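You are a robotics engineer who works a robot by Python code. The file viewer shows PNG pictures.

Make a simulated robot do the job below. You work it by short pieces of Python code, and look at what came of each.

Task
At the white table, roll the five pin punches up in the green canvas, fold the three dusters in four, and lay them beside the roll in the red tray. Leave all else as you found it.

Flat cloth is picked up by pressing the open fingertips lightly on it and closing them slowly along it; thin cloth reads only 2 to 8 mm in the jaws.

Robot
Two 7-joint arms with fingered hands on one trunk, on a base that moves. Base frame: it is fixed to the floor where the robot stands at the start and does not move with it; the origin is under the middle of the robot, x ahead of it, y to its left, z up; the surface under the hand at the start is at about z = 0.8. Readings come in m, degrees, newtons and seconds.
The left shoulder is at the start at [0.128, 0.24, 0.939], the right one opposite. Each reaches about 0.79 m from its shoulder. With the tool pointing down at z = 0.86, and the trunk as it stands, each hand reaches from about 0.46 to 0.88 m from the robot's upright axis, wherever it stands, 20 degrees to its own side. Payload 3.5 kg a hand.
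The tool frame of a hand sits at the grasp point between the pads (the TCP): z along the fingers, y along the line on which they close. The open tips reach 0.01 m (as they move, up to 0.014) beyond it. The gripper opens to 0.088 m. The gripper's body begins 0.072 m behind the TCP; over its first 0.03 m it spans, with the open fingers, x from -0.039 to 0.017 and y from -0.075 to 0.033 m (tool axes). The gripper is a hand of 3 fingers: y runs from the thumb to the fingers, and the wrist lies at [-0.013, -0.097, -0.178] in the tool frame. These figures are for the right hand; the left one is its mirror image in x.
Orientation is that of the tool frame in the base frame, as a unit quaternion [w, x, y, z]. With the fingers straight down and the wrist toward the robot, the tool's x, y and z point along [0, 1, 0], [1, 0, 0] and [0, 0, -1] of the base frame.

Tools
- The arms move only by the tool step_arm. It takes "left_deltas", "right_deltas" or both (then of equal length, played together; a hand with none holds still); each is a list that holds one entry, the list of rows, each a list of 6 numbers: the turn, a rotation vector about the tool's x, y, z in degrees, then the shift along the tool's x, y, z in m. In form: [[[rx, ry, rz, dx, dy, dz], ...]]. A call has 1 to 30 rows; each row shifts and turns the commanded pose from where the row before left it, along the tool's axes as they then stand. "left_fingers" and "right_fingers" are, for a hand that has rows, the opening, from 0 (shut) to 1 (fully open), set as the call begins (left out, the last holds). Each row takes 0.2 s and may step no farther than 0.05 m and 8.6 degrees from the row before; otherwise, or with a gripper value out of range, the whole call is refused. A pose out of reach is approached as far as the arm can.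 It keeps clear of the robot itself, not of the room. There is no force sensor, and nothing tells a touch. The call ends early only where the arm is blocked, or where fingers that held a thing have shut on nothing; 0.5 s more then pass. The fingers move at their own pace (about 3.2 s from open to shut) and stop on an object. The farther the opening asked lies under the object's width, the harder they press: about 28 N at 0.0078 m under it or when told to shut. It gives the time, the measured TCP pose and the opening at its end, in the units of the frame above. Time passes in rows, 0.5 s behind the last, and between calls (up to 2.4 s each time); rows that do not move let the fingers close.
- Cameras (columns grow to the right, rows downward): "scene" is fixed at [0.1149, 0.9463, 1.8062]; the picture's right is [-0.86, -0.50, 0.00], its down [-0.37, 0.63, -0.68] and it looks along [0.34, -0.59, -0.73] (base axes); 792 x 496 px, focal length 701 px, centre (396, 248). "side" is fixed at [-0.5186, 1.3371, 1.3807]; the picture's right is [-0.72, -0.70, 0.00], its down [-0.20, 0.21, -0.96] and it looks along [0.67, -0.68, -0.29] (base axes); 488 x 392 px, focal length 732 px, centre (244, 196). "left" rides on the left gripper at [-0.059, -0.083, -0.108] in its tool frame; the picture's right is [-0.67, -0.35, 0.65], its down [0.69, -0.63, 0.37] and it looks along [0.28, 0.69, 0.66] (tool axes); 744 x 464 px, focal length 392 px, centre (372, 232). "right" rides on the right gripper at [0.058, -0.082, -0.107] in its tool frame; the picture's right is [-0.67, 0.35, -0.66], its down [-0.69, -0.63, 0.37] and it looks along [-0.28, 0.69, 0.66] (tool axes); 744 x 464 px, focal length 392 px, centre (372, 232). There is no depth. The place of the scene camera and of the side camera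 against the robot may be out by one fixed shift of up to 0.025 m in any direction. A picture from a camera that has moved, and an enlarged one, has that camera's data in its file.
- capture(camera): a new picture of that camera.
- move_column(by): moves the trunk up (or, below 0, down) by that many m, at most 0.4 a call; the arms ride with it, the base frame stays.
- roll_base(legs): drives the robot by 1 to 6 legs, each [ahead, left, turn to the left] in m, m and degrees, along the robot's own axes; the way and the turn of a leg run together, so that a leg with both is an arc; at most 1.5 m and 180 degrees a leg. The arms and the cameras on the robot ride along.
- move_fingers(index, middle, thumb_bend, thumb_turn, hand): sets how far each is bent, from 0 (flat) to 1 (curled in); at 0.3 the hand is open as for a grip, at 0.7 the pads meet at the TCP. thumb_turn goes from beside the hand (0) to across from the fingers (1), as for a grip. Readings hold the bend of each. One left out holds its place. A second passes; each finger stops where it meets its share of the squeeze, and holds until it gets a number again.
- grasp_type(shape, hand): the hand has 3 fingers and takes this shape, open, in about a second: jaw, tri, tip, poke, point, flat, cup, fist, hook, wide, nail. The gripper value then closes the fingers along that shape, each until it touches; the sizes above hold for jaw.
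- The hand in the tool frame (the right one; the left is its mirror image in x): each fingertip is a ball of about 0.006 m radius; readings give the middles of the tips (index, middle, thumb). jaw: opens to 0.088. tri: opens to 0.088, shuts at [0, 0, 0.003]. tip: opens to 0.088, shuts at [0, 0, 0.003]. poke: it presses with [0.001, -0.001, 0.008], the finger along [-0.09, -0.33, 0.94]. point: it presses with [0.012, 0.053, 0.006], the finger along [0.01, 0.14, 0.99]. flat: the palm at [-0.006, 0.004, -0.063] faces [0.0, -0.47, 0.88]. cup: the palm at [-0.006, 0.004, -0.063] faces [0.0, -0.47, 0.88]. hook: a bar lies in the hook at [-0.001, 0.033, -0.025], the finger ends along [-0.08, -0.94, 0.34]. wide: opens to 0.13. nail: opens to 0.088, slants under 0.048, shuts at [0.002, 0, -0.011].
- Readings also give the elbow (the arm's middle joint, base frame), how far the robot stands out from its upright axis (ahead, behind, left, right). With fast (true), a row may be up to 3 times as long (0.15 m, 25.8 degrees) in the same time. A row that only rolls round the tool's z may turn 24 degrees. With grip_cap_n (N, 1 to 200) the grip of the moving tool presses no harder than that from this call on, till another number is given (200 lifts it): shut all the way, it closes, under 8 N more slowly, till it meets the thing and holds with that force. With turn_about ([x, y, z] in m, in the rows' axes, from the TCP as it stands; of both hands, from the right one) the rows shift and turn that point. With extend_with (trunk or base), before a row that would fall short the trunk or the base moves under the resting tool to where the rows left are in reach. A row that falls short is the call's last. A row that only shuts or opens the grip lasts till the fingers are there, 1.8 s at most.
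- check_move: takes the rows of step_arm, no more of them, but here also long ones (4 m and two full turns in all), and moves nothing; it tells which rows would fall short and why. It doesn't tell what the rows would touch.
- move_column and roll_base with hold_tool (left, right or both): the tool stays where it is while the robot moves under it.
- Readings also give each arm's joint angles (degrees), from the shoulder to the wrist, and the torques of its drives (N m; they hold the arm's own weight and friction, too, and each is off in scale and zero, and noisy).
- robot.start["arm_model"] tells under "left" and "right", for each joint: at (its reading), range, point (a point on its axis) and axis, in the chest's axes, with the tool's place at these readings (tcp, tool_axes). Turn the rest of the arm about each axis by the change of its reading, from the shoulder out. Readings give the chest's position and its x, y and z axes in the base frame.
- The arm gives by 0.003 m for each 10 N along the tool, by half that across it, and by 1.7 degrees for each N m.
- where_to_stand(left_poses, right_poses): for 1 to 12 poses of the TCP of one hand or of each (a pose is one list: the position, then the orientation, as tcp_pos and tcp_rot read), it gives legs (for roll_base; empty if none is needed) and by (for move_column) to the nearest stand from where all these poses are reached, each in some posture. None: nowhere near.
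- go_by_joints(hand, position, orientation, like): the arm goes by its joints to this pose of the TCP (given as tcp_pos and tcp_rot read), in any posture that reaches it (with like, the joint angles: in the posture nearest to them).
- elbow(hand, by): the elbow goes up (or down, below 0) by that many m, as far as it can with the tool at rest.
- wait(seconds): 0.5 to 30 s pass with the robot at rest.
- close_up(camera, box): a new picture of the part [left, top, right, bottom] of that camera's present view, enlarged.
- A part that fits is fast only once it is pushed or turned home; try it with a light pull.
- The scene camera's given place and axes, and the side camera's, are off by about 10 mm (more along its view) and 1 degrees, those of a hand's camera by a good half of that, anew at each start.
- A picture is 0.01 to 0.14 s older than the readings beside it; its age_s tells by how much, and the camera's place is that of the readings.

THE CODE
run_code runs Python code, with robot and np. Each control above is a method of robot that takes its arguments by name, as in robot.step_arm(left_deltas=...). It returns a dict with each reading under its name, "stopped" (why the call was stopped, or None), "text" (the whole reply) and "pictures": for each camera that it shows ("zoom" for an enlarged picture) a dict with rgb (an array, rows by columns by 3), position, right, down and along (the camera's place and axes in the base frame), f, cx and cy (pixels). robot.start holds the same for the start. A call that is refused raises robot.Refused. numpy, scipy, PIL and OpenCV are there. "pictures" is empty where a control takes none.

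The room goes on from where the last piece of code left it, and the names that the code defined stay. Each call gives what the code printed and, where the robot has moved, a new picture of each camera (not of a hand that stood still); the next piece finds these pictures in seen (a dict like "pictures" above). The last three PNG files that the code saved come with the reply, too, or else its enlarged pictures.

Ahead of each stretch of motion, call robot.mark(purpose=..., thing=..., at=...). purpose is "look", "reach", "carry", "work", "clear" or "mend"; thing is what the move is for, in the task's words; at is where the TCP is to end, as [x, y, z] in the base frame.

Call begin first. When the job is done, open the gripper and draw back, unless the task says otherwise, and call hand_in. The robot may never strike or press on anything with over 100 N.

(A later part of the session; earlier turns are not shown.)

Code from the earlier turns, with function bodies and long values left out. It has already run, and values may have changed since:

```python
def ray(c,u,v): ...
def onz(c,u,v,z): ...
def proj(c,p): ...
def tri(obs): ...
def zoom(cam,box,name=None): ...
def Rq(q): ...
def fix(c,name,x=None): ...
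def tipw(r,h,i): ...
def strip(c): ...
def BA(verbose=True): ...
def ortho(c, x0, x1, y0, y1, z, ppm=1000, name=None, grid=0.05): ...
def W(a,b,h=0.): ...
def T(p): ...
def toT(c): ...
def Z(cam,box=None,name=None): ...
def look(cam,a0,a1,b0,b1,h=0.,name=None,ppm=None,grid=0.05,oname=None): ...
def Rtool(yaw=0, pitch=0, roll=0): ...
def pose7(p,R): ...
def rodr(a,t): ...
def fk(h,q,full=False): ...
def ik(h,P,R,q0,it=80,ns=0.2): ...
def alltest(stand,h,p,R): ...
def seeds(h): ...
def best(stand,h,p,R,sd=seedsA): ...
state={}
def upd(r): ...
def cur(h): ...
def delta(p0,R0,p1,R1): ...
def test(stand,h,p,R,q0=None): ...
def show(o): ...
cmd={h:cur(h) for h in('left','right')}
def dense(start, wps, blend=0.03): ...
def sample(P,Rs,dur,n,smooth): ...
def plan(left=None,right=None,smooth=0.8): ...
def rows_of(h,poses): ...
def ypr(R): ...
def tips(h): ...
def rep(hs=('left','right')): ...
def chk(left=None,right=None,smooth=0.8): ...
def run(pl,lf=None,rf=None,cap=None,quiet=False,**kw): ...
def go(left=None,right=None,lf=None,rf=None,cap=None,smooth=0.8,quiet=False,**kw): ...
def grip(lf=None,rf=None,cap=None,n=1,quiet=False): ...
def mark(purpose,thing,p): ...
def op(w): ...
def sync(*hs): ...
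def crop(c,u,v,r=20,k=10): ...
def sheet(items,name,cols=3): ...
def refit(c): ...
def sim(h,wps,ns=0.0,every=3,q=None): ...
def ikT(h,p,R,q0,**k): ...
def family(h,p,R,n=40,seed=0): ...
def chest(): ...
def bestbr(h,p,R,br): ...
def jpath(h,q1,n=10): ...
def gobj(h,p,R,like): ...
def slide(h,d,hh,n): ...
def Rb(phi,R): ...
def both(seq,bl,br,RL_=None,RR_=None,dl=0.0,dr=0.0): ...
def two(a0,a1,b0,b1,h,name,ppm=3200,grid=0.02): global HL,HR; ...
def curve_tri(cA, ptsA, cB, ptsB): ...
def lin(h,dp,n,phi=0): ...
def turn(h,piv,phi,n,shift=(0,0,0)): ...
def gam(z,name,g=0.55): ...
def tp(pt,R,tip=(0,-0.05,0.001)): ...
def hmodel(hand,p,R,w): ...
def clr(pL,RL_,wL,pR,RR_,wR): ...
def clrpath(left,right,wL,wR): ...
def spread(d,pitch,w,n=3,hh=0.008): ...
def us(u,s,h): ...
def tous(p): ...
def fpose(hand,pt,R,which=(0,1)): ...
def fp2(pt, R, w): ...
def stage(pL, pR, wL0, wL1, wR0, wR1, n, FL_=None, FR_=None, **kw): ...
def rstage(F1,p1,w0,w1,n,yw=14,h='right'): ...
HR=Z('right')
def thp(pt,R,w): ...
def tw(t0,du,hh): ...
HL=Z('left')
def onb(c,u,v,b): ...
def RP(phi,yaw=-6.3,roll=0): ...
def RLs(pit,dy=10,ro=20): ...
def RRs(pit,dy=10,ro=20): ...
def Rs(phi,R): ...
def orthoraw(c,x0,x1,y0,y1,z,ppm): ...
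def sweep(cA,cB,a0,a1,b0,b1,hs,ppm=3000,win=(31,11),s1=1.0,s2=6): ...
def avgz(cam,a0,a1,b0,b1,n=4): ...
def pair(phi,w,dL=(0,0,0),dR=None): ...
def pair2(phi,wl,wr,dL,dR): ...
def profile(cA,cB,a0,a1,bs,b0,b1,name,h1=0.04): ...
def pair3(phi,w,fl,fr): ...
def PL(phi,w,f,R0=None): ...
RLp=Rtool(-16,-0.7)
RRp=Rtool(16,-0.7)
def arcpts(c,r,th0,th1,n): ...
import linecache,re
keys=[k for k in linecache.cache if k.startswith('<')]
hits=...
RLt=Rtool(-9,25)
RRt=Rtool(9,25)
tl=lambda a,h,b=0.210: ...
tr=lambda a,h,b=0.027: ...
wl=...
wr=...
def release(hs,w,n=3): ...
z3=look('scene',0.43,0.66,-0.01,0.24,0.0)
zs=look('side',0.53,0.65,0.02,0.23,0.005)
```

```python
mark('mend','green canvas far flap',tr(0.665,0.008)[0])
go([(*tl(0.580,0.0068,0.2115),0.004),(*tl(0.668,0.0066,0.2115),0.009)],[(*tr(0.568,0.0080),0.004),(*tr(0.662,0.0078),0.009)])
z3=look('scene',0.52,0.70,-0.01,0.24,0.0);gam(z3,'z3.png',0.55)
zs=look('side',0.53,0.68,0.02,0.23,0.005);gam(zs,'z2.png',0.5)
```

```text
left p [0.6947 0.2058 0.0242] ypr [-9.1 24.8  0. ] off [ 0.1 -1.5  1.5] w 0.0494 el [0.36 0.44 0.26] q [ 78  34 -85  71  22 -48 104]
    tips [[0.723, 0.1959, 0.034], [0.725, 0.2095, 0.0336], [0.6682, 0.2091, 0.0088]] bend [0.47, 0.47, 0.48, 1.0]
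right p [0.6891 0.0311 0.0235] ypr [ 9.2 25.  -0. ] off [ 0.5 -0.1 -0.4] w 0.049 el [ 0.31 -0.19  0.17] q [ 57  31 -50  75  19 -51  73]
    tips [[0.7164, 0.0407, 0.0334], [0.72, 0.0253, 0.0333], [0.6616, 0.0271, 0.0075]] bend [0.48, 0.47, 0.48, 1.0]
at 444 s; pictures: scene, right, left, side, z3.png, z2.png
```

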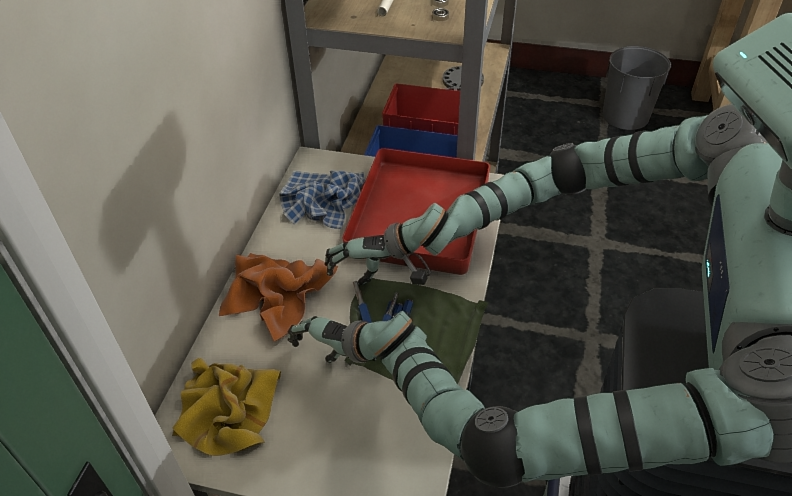

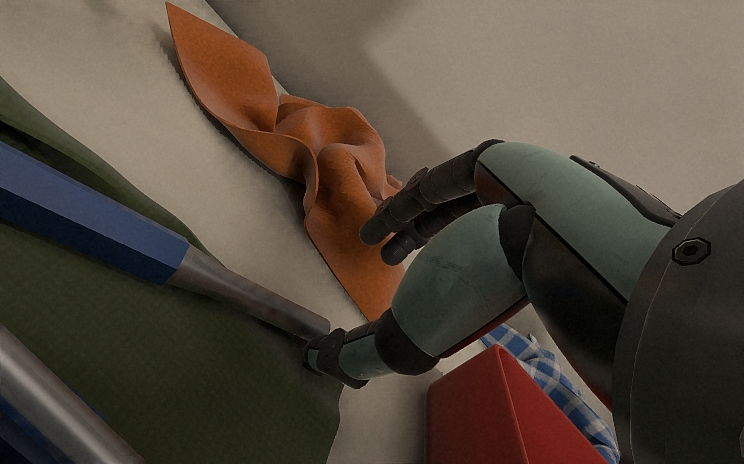

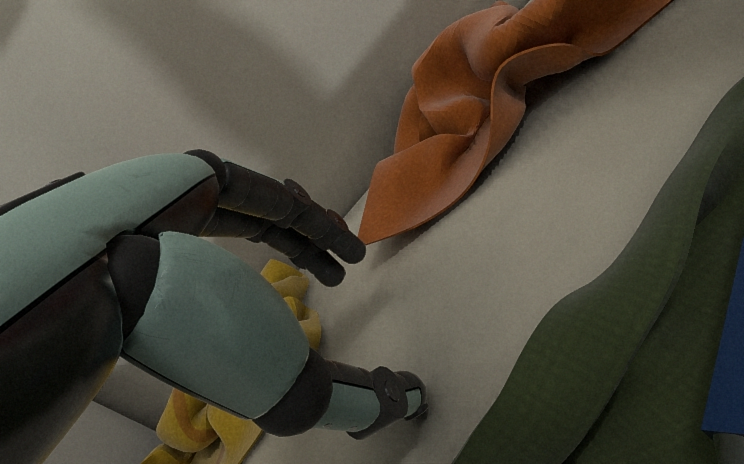

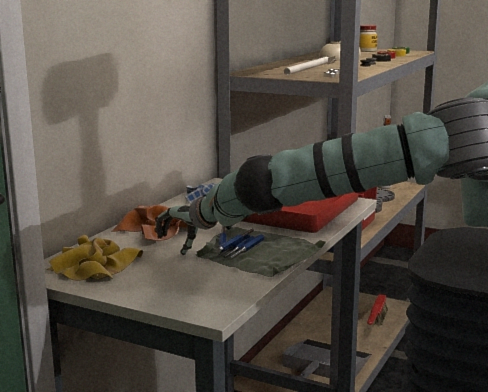

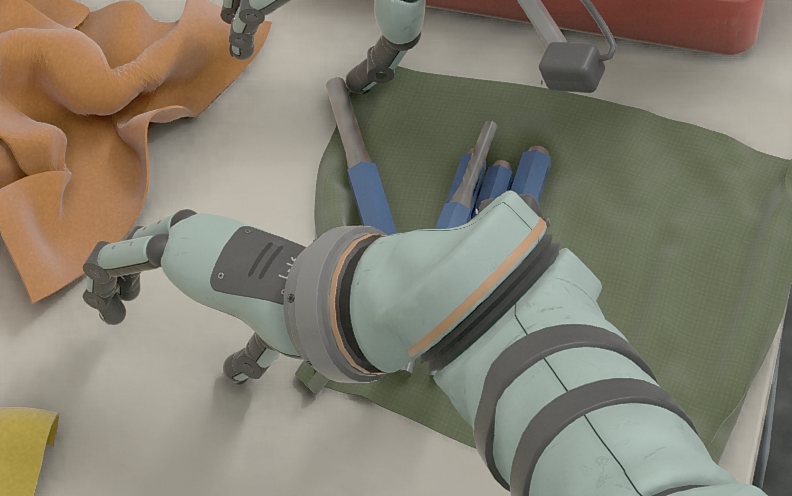

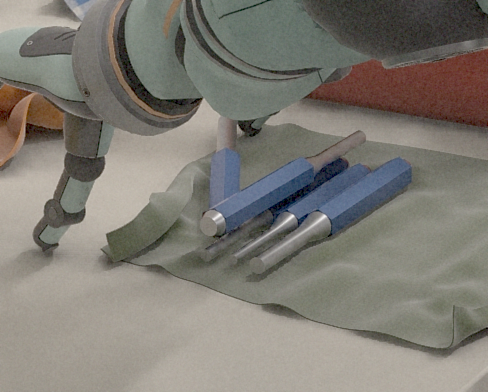

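```python
pr=cmd['right'][0];pl=cmd['left'][0]
mark('mend','pin punch',(0.635,0.085,0.06))
wr=[(pr+[-0.008,-0.002,0.02],RRt,0.008),((0.655,0.05,0.07),Rtool(20,10),0.015),((0.635,0.075,0.075),Rtool(27,0),0.015)]
wl=[(pl+[0,0.002,0.02],RLt,0.008),((0.66,0.23,0.065),Rtool(-14,20),0.015),((0.625,0.235,0.07),Rtool(-20,15),0.015)]
print(clrpath(wl,wr,0.05,0.05))
go(wl,wr)
two(0.53,0.70,-0.01,0.24,0.006,'o1.png',3000)
z3=look('scene',0.52,0.70,-0.01,0.24,0.0);gam(z3,'z3.png',0.55)
```

```text
(np.float64(0.056), 12, 12)
left p [0.6245 0.2345 0.0713] ypr [-19.9  14.7  -0.1] off [-0.5 -0.5  1.3] w 0.0494 el [0.34 0.51 0.33] q [ 87  51 -92  94  43 -45  90]
    tips [[0.6516, 0.219, 0.0758], [0.6561, 0.232, 0.0754], [0.597, 0.2435, 0.0608]] bend [0.47, 0.47, 0.48, 1.0]
right p [0.6357 0.0755 0.0752] ypr [27.1 -0.2 -0.1] off [0.7 0.5 0.2] w 0.049 el [ 0.35 -0.19  0.25] q [ 73  34 -55  76  72 -71  47]
    tips [[0.66, 0.0938, 0.072], [0.668, 0.0802, 0.0715], [0.607, 0.0614, 0.0726]] bend [0.48, 0.47, 0.48, 1.0]
at 446 s; pictures: scene, right, left, side, o1.png, z3.png
```

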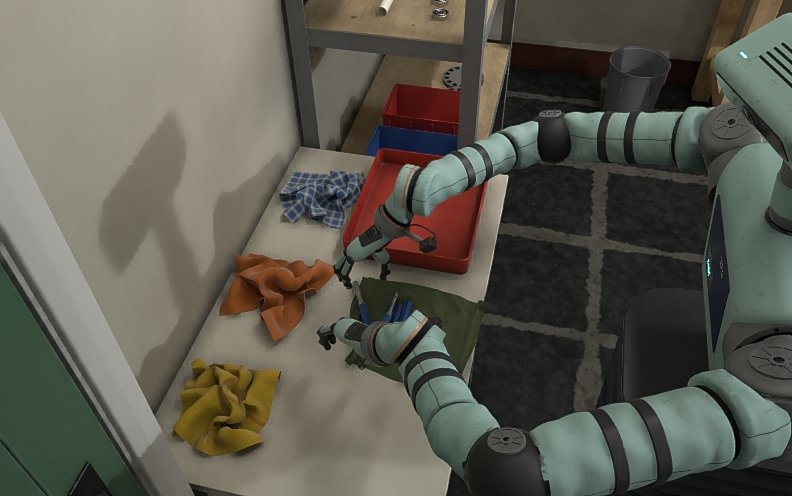

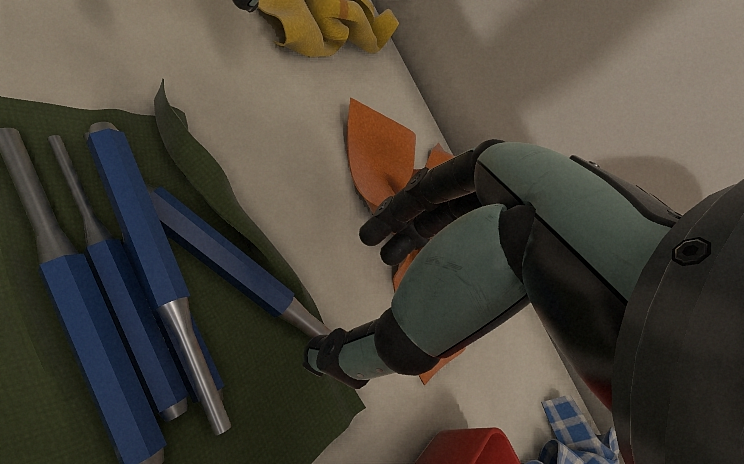

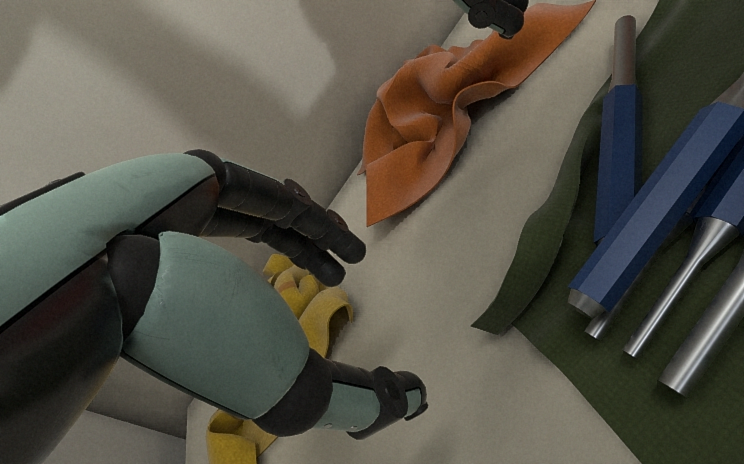

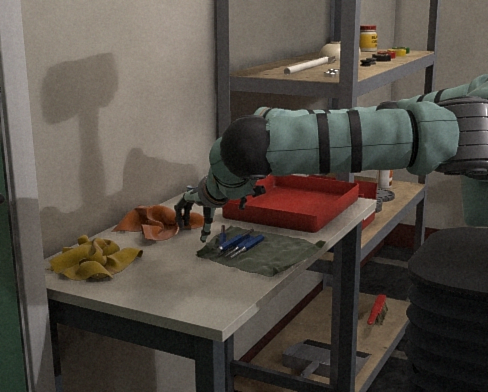

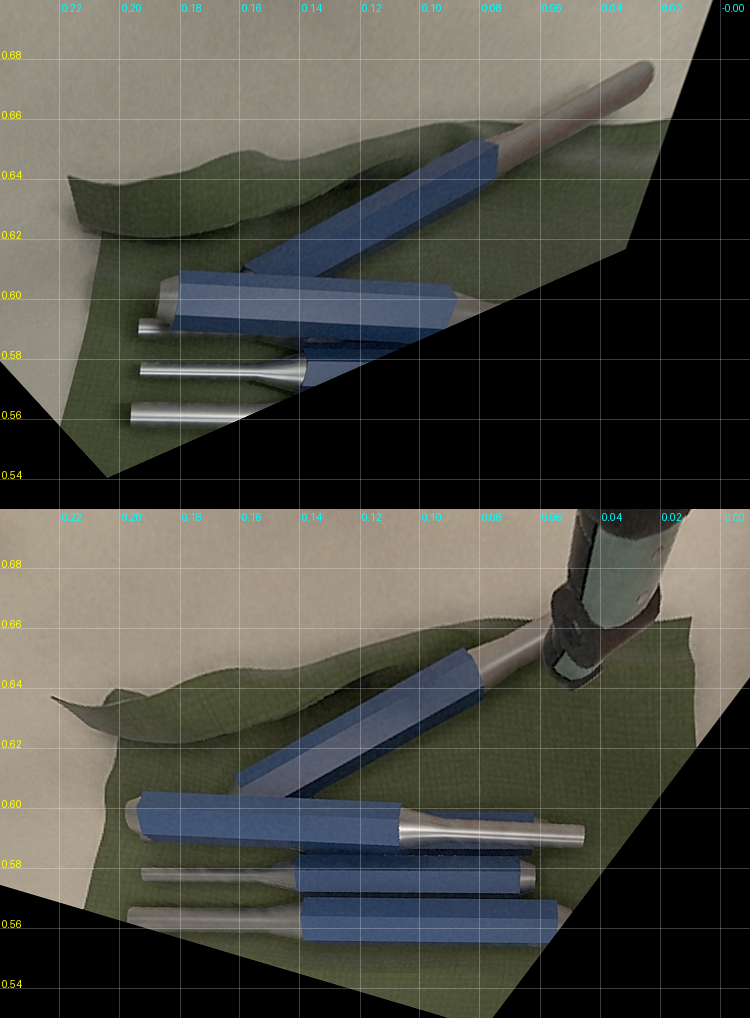

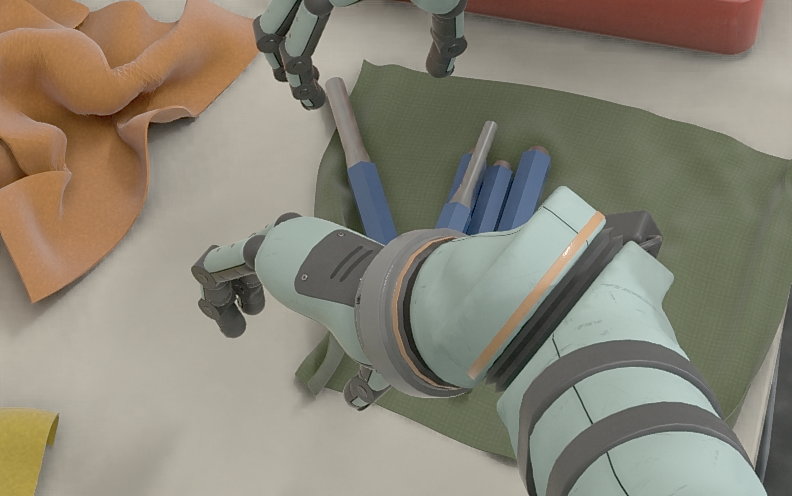

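```python
hl,hr=HL,HR
P=lambda c,a,b:proj(c,(a,b,0.006))
print('Tp head',tri([(hl,*P(hl,0.599,0.187)),(hr,*P(hr,0.597,0.198))]))
print('Tp hex end',tri([(hl,*P(hl,0.5975,0.0885)),(hr,*P(hr,0.594,0.107))]))
print('D hex end',tri([(hl,*P(hl,0.6475,0.074)),(hr,*P(hr,0.647,0.081))]))
RLu=Rtool(-20,15)
tq=lambda a,b,h:(thp((a,b,h),RLu,0.0494),RLu)
wl=[(*tq(0.594,0.207,0.03),0.012),(*tq(0.593,0.200,0.0195),0.005),(*tq(0.5925,0.1845,0.0195),0.004),(*tq(0.594,0.205,0.03),0.008)]
RLv=Rtool(-45,5)
wl2=wl+[((0.60,0.275,0.065),RLv,0.018)]
print(clrpath(wl2,None,0.05,0.05))
mark('mend','pin punch',wl[2][0])
go(left=wl2,smooth=0.5)
r=upd(robot.grasp_type(shape='nail',hand='right'));sync('right')
RD=Rtool(27.7)
mark('reach','pin punch',(0.633,0.103,-0.004))
go(right=[((0.634,0.102,0.03),RD,0.012)],rf=op(0.026),cap=12)
print(state['right_fingertips'])
two(0.53,0.70,-0.01,0.24,0.007,'o1.png',3000)
```

```text
Tp head (array([0.5912, 0.1895, 0.0193]), array([0.0008, 0.0008]))
Tp hex end (array([0.5863, 0.1046, 0.0248]), array([0.0009, 0.0009]))
D hex end (array([0.6413, 0.0809, 0.0134]), array([0.0009, 0.0009]))
(np.float64(0.05), 6, 5)
left p [0.5996 0.2742 0.0658] ypr [-44.8   4.9   0. ] off [-0.4 -0.8  0.8] w 0.0494 el [0.35 0.45 0.45] q [ 117   44 -142   88   60   10   58]
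    tips [[0.6179, 0.2485, 0.065], [0.6275, 0.2585, 0.0646], [0.5768, 0.2963, 0.0604]] bend [0.47, 0.47, 0.48, 1.0]
right p [0.6338 0.1022 0.0292] ypr [27.5 -0.3  0. ] off [-0.2  0.2 -0.8] w 0.0266 el [ 0.35 -0.16  0.22] q [ 71  28 -57  70  66 -66  46]
    tips [[0.6497, 0.1121, 0.0403], [0.6336, 0.094, 0.0695], [0.6153, 0.0939, 0.041]] bend [0.7, 0.93, 0.5, 1.0]
[[0.0014, 0.0186, -0.0112], [-0.0072, -0.0042, -0.0403], [0.0011, -0.0203, -0.0117]]
at 454 s; pictures: scene, right, left, side, o1.png
```

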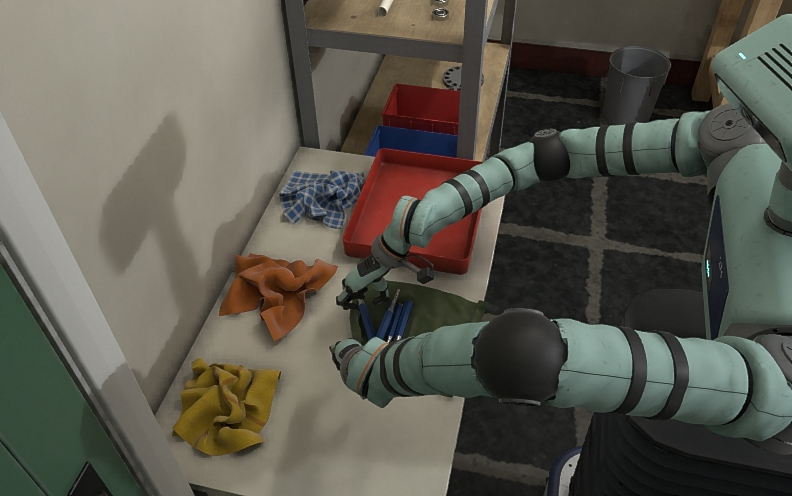

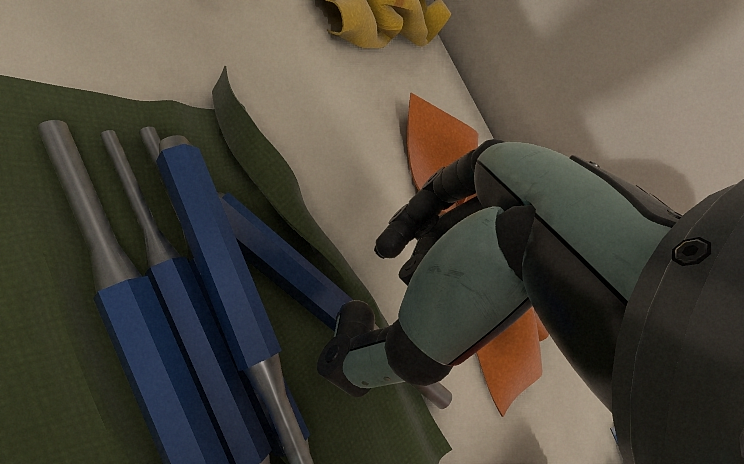

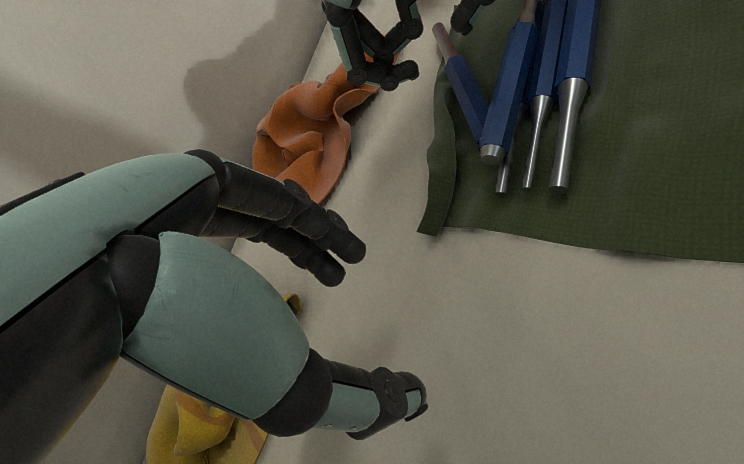

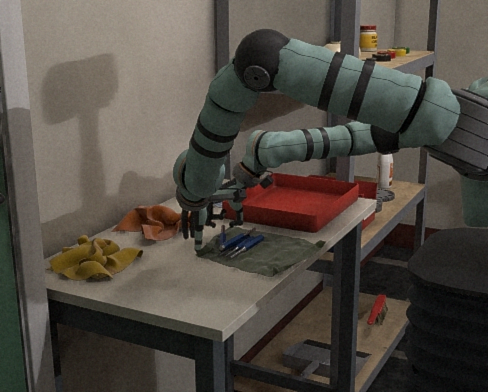

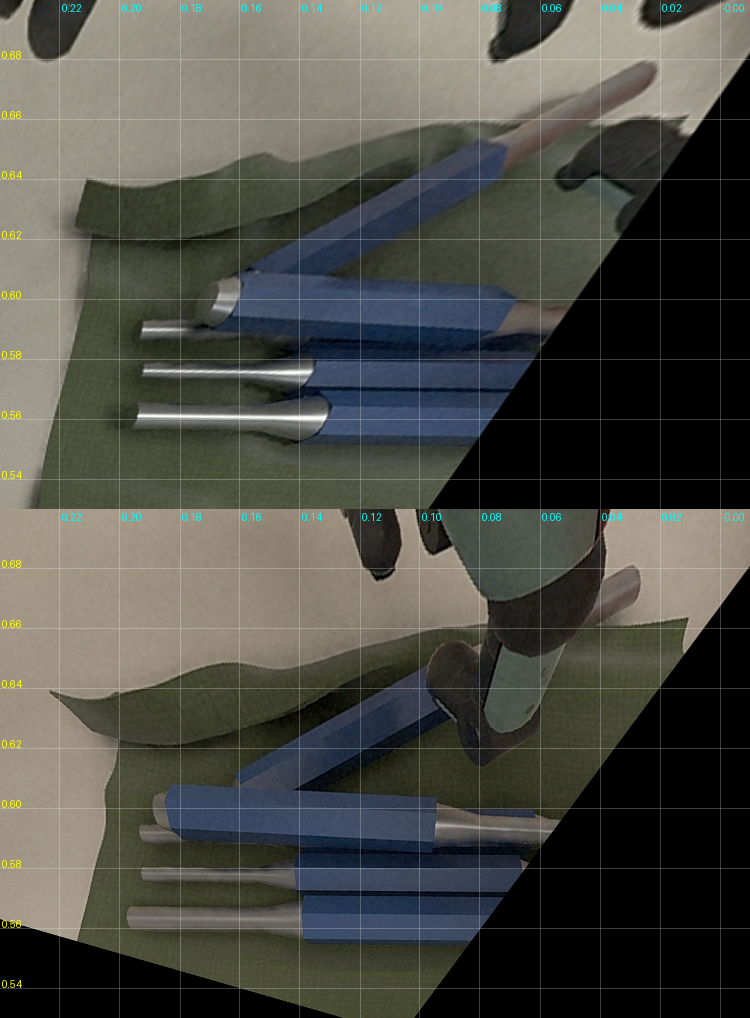

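```python
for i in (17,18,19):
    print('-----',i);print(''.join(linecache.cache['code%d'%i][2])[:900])
zl=Z('left',(310,0,520,110));gam(zl,'z1.png',0.5)
zs=look('side',0.57,0.68,0.06,0.14,0.04);gam(zs,'z2.png',0.5)
```

```text
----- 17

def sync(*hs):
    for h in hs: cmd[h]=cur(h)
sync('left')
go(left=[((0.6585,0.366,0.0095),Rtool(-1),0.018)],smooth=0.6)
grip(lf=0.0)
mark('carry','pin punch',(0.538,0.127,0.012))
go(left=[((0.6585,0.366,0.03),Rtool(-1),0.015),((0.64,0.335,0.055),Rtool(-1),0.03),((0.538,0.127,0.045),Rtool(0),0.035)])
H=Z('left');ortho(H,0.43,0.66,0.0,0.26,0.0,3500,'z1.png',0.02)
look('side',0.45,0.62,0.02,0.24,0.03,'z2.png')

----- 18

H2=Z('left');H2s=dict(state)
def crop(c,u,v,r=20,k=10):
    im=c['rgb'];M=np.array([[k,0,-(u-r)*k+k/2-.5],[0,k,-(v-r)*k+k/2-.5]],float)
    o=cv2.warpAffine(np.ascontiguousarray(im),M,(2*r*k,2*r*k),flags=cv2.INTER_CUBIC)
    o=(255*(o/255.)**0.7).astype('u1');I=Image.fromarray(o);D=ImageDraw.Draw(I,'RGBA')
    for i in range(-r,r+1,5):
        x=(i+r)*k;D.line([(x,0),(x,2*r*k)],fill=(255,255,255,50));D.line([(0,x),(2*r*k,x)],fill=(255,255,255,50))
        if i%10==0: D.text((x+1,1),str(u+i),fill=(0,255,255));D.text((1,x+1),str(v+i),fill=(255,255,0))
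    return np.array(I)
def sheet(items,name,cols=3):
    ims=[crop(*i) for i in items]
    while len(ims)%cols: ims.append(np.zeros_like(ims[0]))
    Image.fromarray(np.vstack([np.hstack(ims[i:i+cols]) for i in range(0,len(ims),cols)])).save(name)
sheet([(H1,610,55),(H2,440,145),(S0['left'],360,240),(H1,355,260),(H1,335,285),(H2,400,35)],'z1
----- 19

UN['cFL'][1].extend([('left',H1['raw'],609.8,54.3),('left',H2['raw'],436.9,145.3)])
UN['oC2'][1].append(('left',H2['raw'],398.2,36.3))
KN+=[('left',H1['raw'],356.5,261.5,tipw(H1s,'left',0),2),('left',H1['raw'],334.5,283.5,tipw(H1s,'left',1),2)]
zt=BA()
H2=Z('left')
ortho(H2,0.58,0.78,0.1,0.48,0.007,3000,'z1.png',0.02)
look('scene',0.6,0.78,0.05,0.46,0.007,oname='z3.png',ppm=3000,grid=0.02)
at 454 s; pictures: z1.png, z2.png
```

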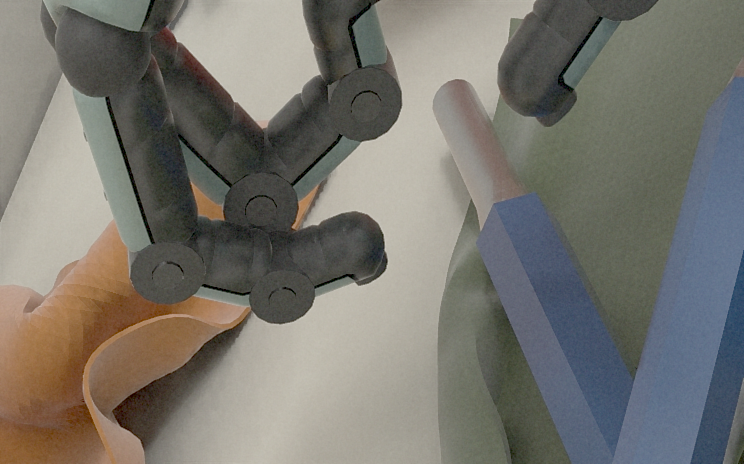

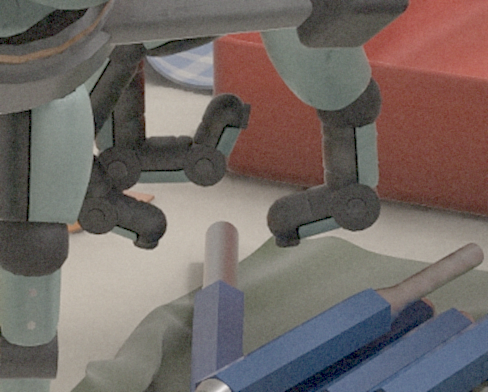

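```python
z3=look('scene',0.39,0.56,-0.01,0.25,0.0);ortho(z3,0.39,0.56,-0.02,0.26,0.001,3200,'o1.png',0.02)
zl=Z('left');ortho(zl,0.39,0.70,-0.02,0.26,0.001,2400,'o2.png',0.02)
zs=look('side',0.40,0.50,0.0,0.25,0.0);gam(zs,'z2.png',0.5)
```

```text
at 454 s; pictures: o1.png, o2.png, z2.png
```

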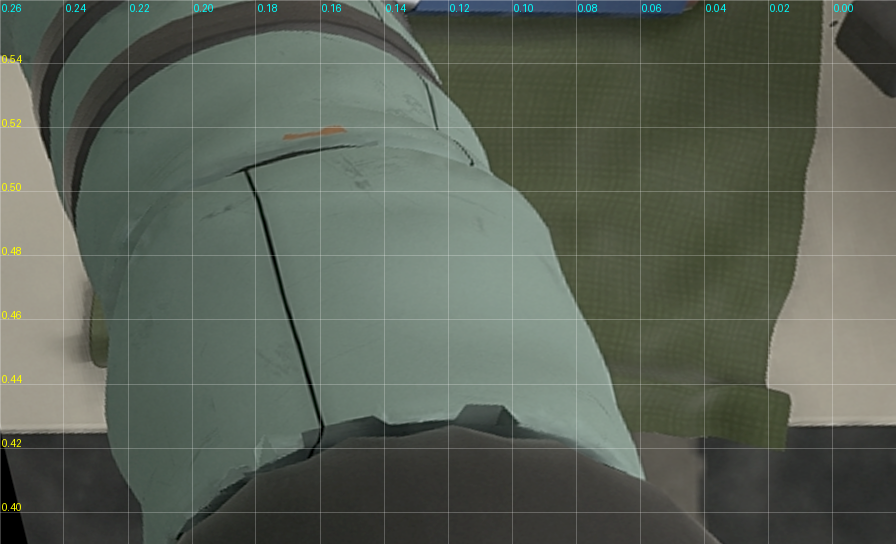

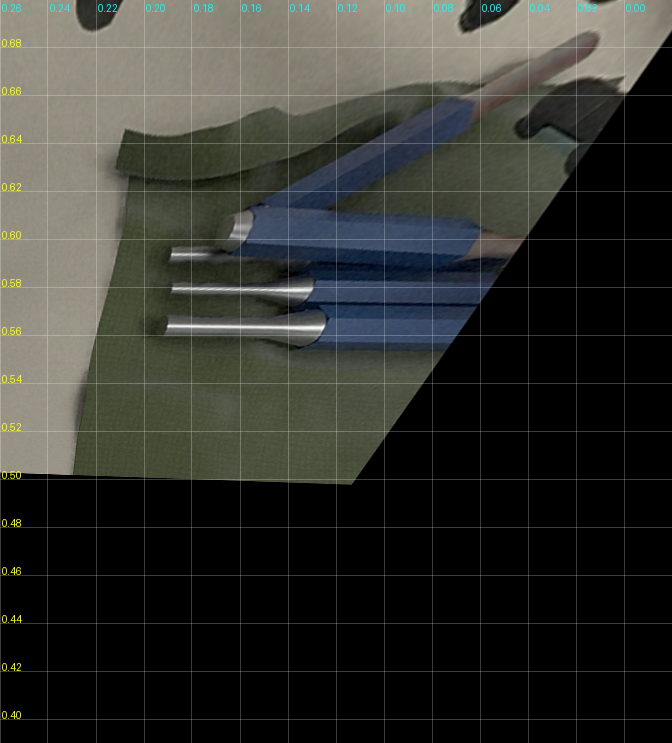

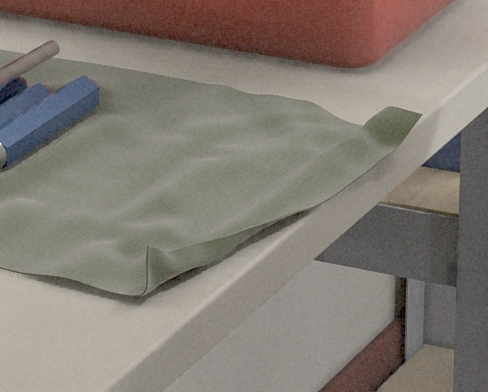

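```python
R0=Rtool(-0.5)
mark('mend','pin punches',(0.5772,0.104,0.0115))
go(right=[((0.625,0.102,0.045),Rtool(20),0.01),((0.585,0.104,0.052),R0,0.015)],quiet=True)
r=upd(robot.grasp_type(shape='jaw',hand='right'))
r=upd(robot.elbow(hand='left',by=-0.14));sync('left');rep(['left'])
go(right=[((0.5772,0.104,0.046),R0,0.002),((0.5772,0.104,0.038),R0,0.004)],rf=op(0.052))
print(state['right_fingertips'])
two(0.52,0.68,0.02,0.22,0.007,'o1.png',3000)
```

```text
left p [0.5997 0.2746 0.0657] ypr [-45.    4.9  -0.2] off [0. 0. 0.] w 0.0494 el [0.34 0.5  0.4 ] q [ 104   54 -119   88  -69   12  172]
    tips [[0.618, 0.2489, 0.0649], [0.6275, 0.2588, 0.0645], [0.577, 0.2967, 0.0604]] bend [0.47, 0.47, 0.48, 1.0]
right p [0.5767 0.1044 0.0373] ypr [-0.7  0.2  0.3] off [-0.5  0.4 -0.7] w 0.0543 el [ 0.34 -0.16  0.21] q [ 67  27 -59  88  58 -96  99]
    tips [[0.6084, 0.1089, 0.033], [0.6083, 0.0949, 0.034], [0.5441, 0.1046, 0.0347]] bend [0.46, 0.46, 0.44, 0.99]
[[0.0048, 0.0316, 0.0044], [-0.0092, 0.0317, 0.0034], [-0.0002, -0.0326, 0.0025]]
at 462 s; pictures: scene, right, side, o1.png
```

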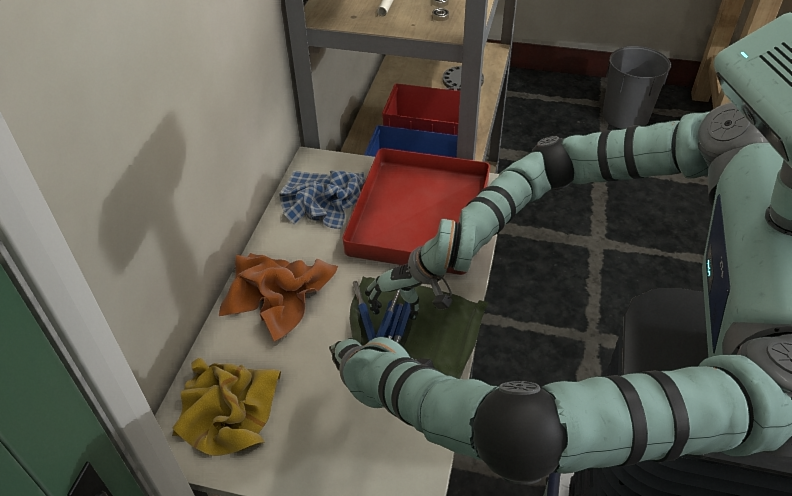

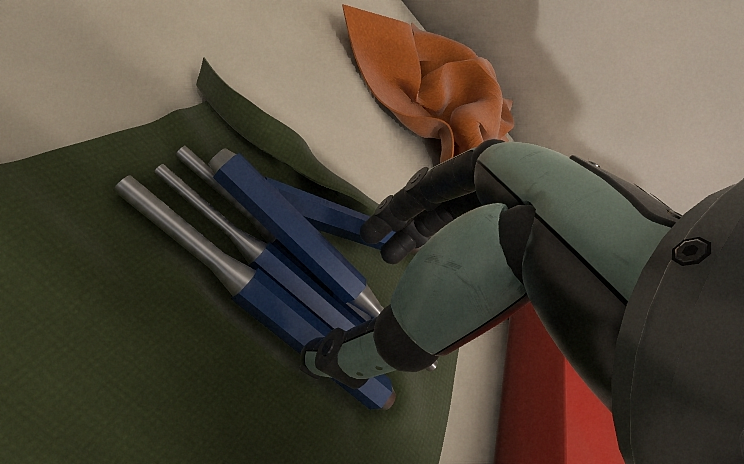

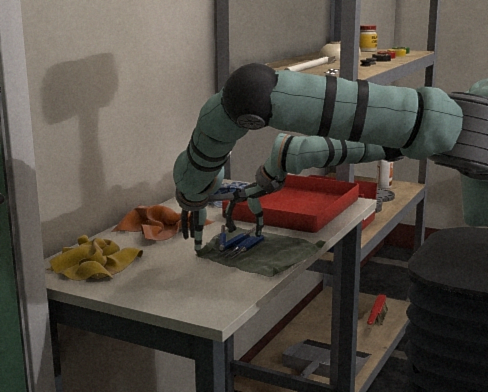

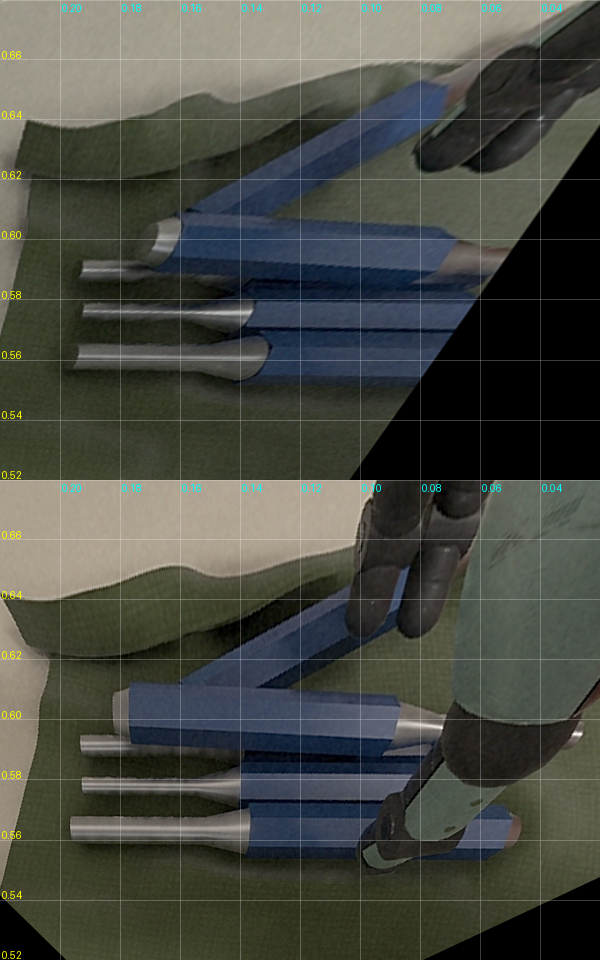

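```python
Rq0=Rtool(-0.5,0.7)
go(right=[((0.5772,0.104,0.0132),Rq0,0.007)],quiet=True)
run({'right':[cmd['right']]*3},rf=op(0.040),cap=7)
mark('mend','pin punches',(0.518,0.111,0.0132))
try: go(right=[((0.518,0.111,0.0132),Rq0,0.007)])
except RuntimeError as e: print(e)
two(0.44,0.70,-0.01,0.24,0.007,'o1.png',2400)
```

```text
right p [0.5769 0.105  0.0128] ypr [-0.8  0.5  0.4] off [-0.3  1.  -0.4] w 0.0407 el [ 0.33 -0.16  0.2 ] q [ 65  26 -60  86  53 -92  98]
    tips [[0.6031, 0.1094, 0.01], [0.6026, 0.0952, 0.0096], [0.5494, 0.1059, 0.0094]] bend [0.51, 0.52, 0.52, 1.0]
right p [0.5177 0.1119 0.0127] ypr [-0.8  0.5  0.4] off [-0.3  0.9 -0.5] w 0.0395 el [ 0.32 -0.17  0.18] q [  61   28  -62  100   55 -104  109]
    tips [[0.5439, 0.1163, 0.0099], [0.5443, 0.1024, 0.0088], [0.4902, 0.1128, 0.0093]] bend [0.52, 0.51, 0.52, 1.0]
at 468 s; pictures: scene, right, side, o1.png
```

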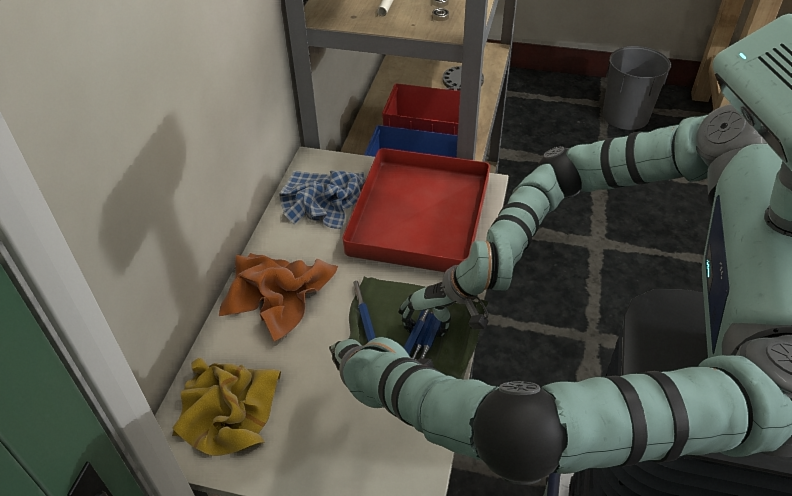

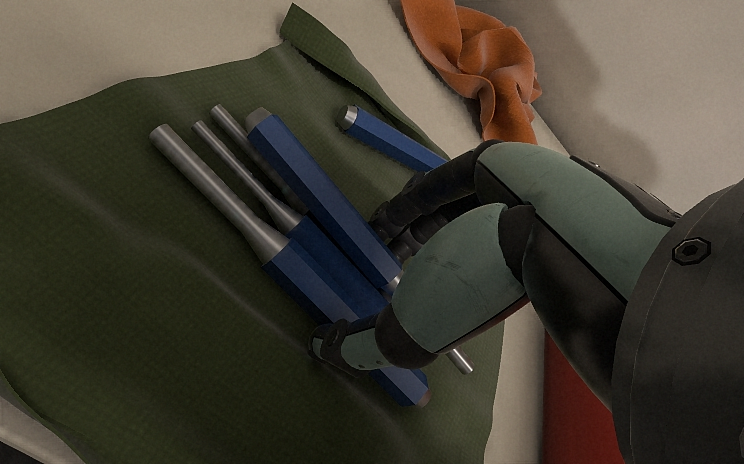

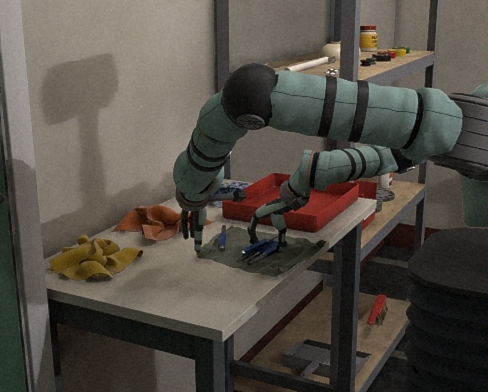

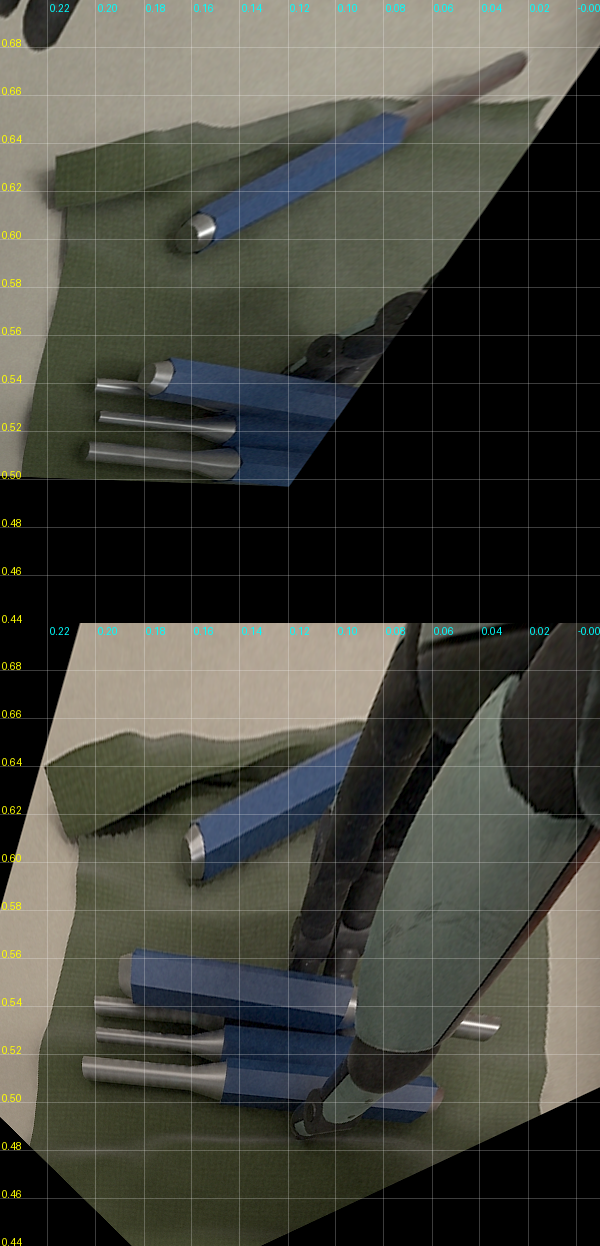

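```python
Rq1=Rtool(4.5,0.7)
go(right=[((0.5185,0.111,0.0132),Rq1,0.003)],quiet=True)
zl=Z('left');ortho(zl,0.47,0.60,0.10,0.24,0.007,4000,'o2.png',0.02)
release(('right',),0.052,3)
mark('reach','pin punch',(0.632,0.103,-0.004))
try: go(right=[((0.5195,0.111,0.04),Rq1,0.008),((0.57,0.108,0.05),Rtool(15),0.02),((0.632,0.103,0.045),RD,0.02)],quiet=True)
except RuntimeError as e: print(e)
r=upd(robot.grasp_type(shape='nail',hand='right'))
go(right=[((0.632,0.103,0.036),RD,0.002),((0.632,0.103,0.018),RD,0.004)],rf=op(0.025),cap=12)
print(state['right_fingertips'])
two(0.48,0.70,-0.01,0.24,0.007,'o1.png',2800)
```

```text
right p [0.6311 0.104  0.0174] ypr [27.7  0.3  0.2] off [-0.9  1.  -0.6] w 0.0251 el [ 0.35 -0.16  0.22] q [ 70  28 -58  70  65 -64  46]
    tips [[0.646, 0.1141, 0.0282], [0.6319, 0.0956, 0.0582], [0.6131, 0.0957, 0.0292]] bend [0.7, 0.93, 0.5, 1.0]
[[0.0021, 0.018, -0.0107], [-0.0076, -0.0029, -0.0408], [0.0011, -0.0197, -0.0119]]
at 478 s; pictures: scene, right, side, o2.png, o1.png
```

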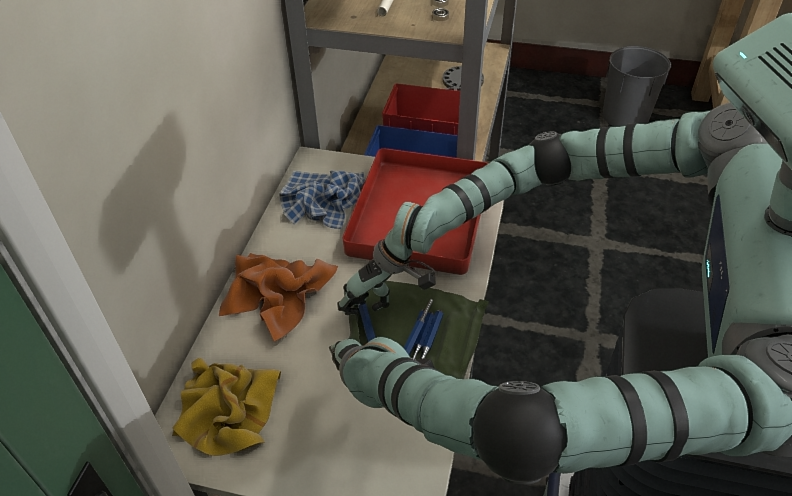

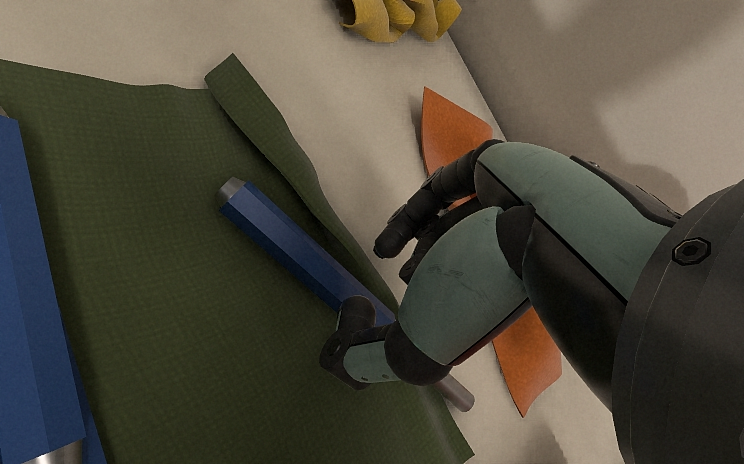

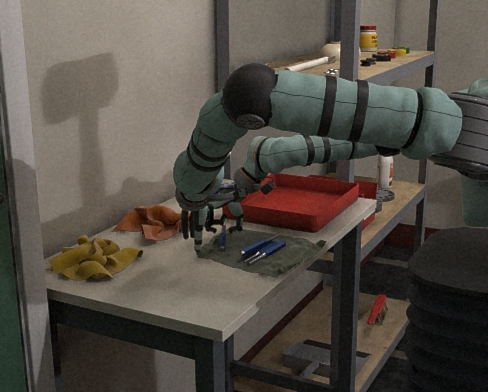

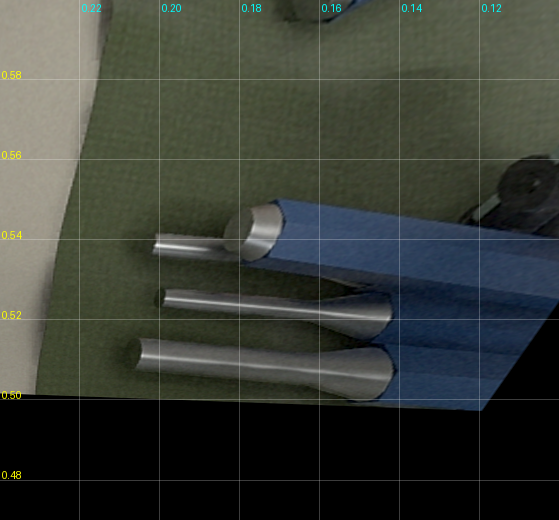

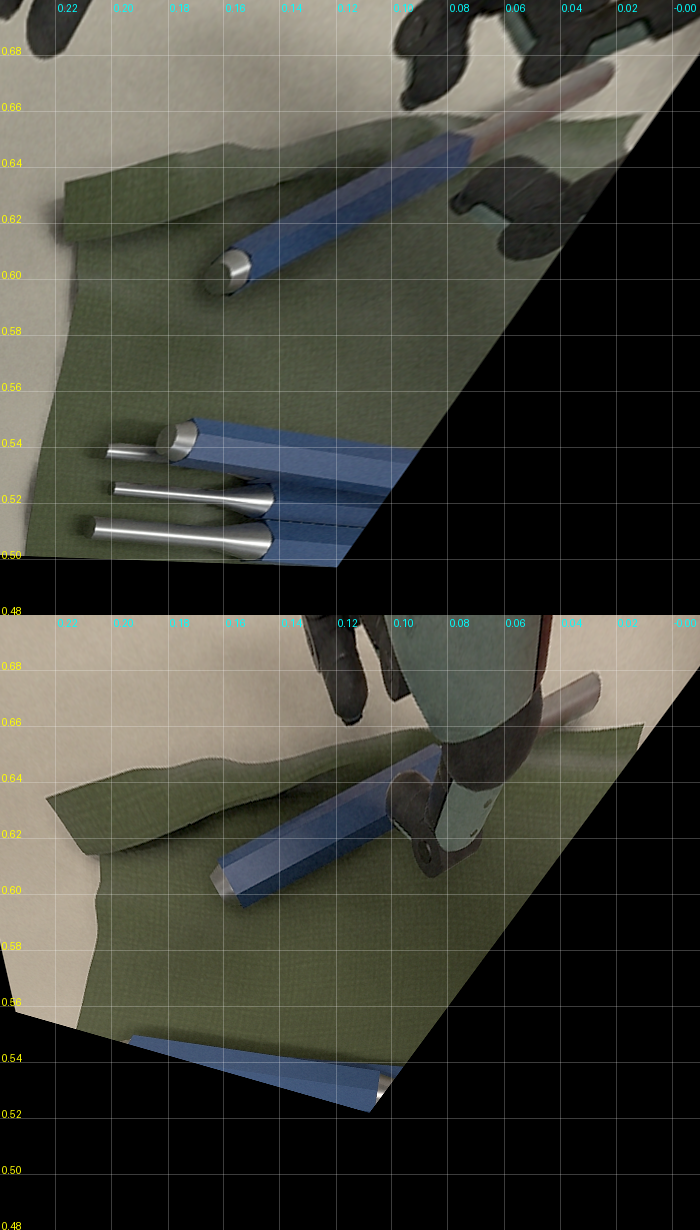

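```python
go(right=[((0.6355,0.1022,0.004),RD,0.008),((0.6355,0.1022,-0.0038),RD,0.004)],smooth=0.6)
grip(rf=0.0,cap=6,n=2)
print(state['right_fingertips'])
if state['right_gripper_width']>0.009:
    mark('carry','pin punch',(0.511,0.118,0.012))
    go(right=[((0.6355,0.1022,0.022),RD,0.006)],smooth=0.6)
zs=look('side',0.57,0.68,0.02,0.17,0.02);gam(zs,'z2.png',0.5)
zl=Z('left',(340,0,600,200));gam(zl,'z1.png',0.5)
```

```text
right p [ 0.635   0.1026 -0.0043] ypr [27.7  0.3  0.1] off [-0.5  0.4 -0.5] w 0.0251 el [ 0.34 -0.15  0.21] q [ 68  26 -59  66  63 -60  44]
    tips [[0.65, 0.1128, 0.0065], [0.6359, 0.0943, 0.0365], [0.617, 0.0943, 0.0075]] bend [0.7, 0.93, 0.5, 1.0]
right p [ 0.6354  0.1027 -0.0041] ypr [27.7  0.3  0.2] off [-0.1  0.5 -0.3] w 0.0103 el [ 0.34 -0.15  0.21] q [ 69  26 -59  65  63 -60  43]
    tips [[0.6422, 0.1088, 0.0053], [0.6361, 0.0944, 0.0413], [0.6215, 0.0974, 0.0062]] bend [0.74, 0.98, 0.5, 1.0]
[[0.0023, 0.0089, -0.0093], [-0.0075, -0.003, -0.0454], [0.0018, -0.0147, -0.0104]]
right p [0.635  0.103  0.0209] ypr [27.7  0.3  0.2] off [-0.5  0.8 -1.1] w 0.0091 el [ 0.35 -0.16  0.22] q [ 70  27 -58  69  65 -64  45]
    tips [[0.6409, 0.1095, 0.0308], [0.6369, 0.0946, 0.0699], [0.6211, 0.0977, 0.0312]] bend [0.74, 1.0, 0.5, 1.0]
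at 483 s; pictures: scene, right, side, z2.png, z1.png
```

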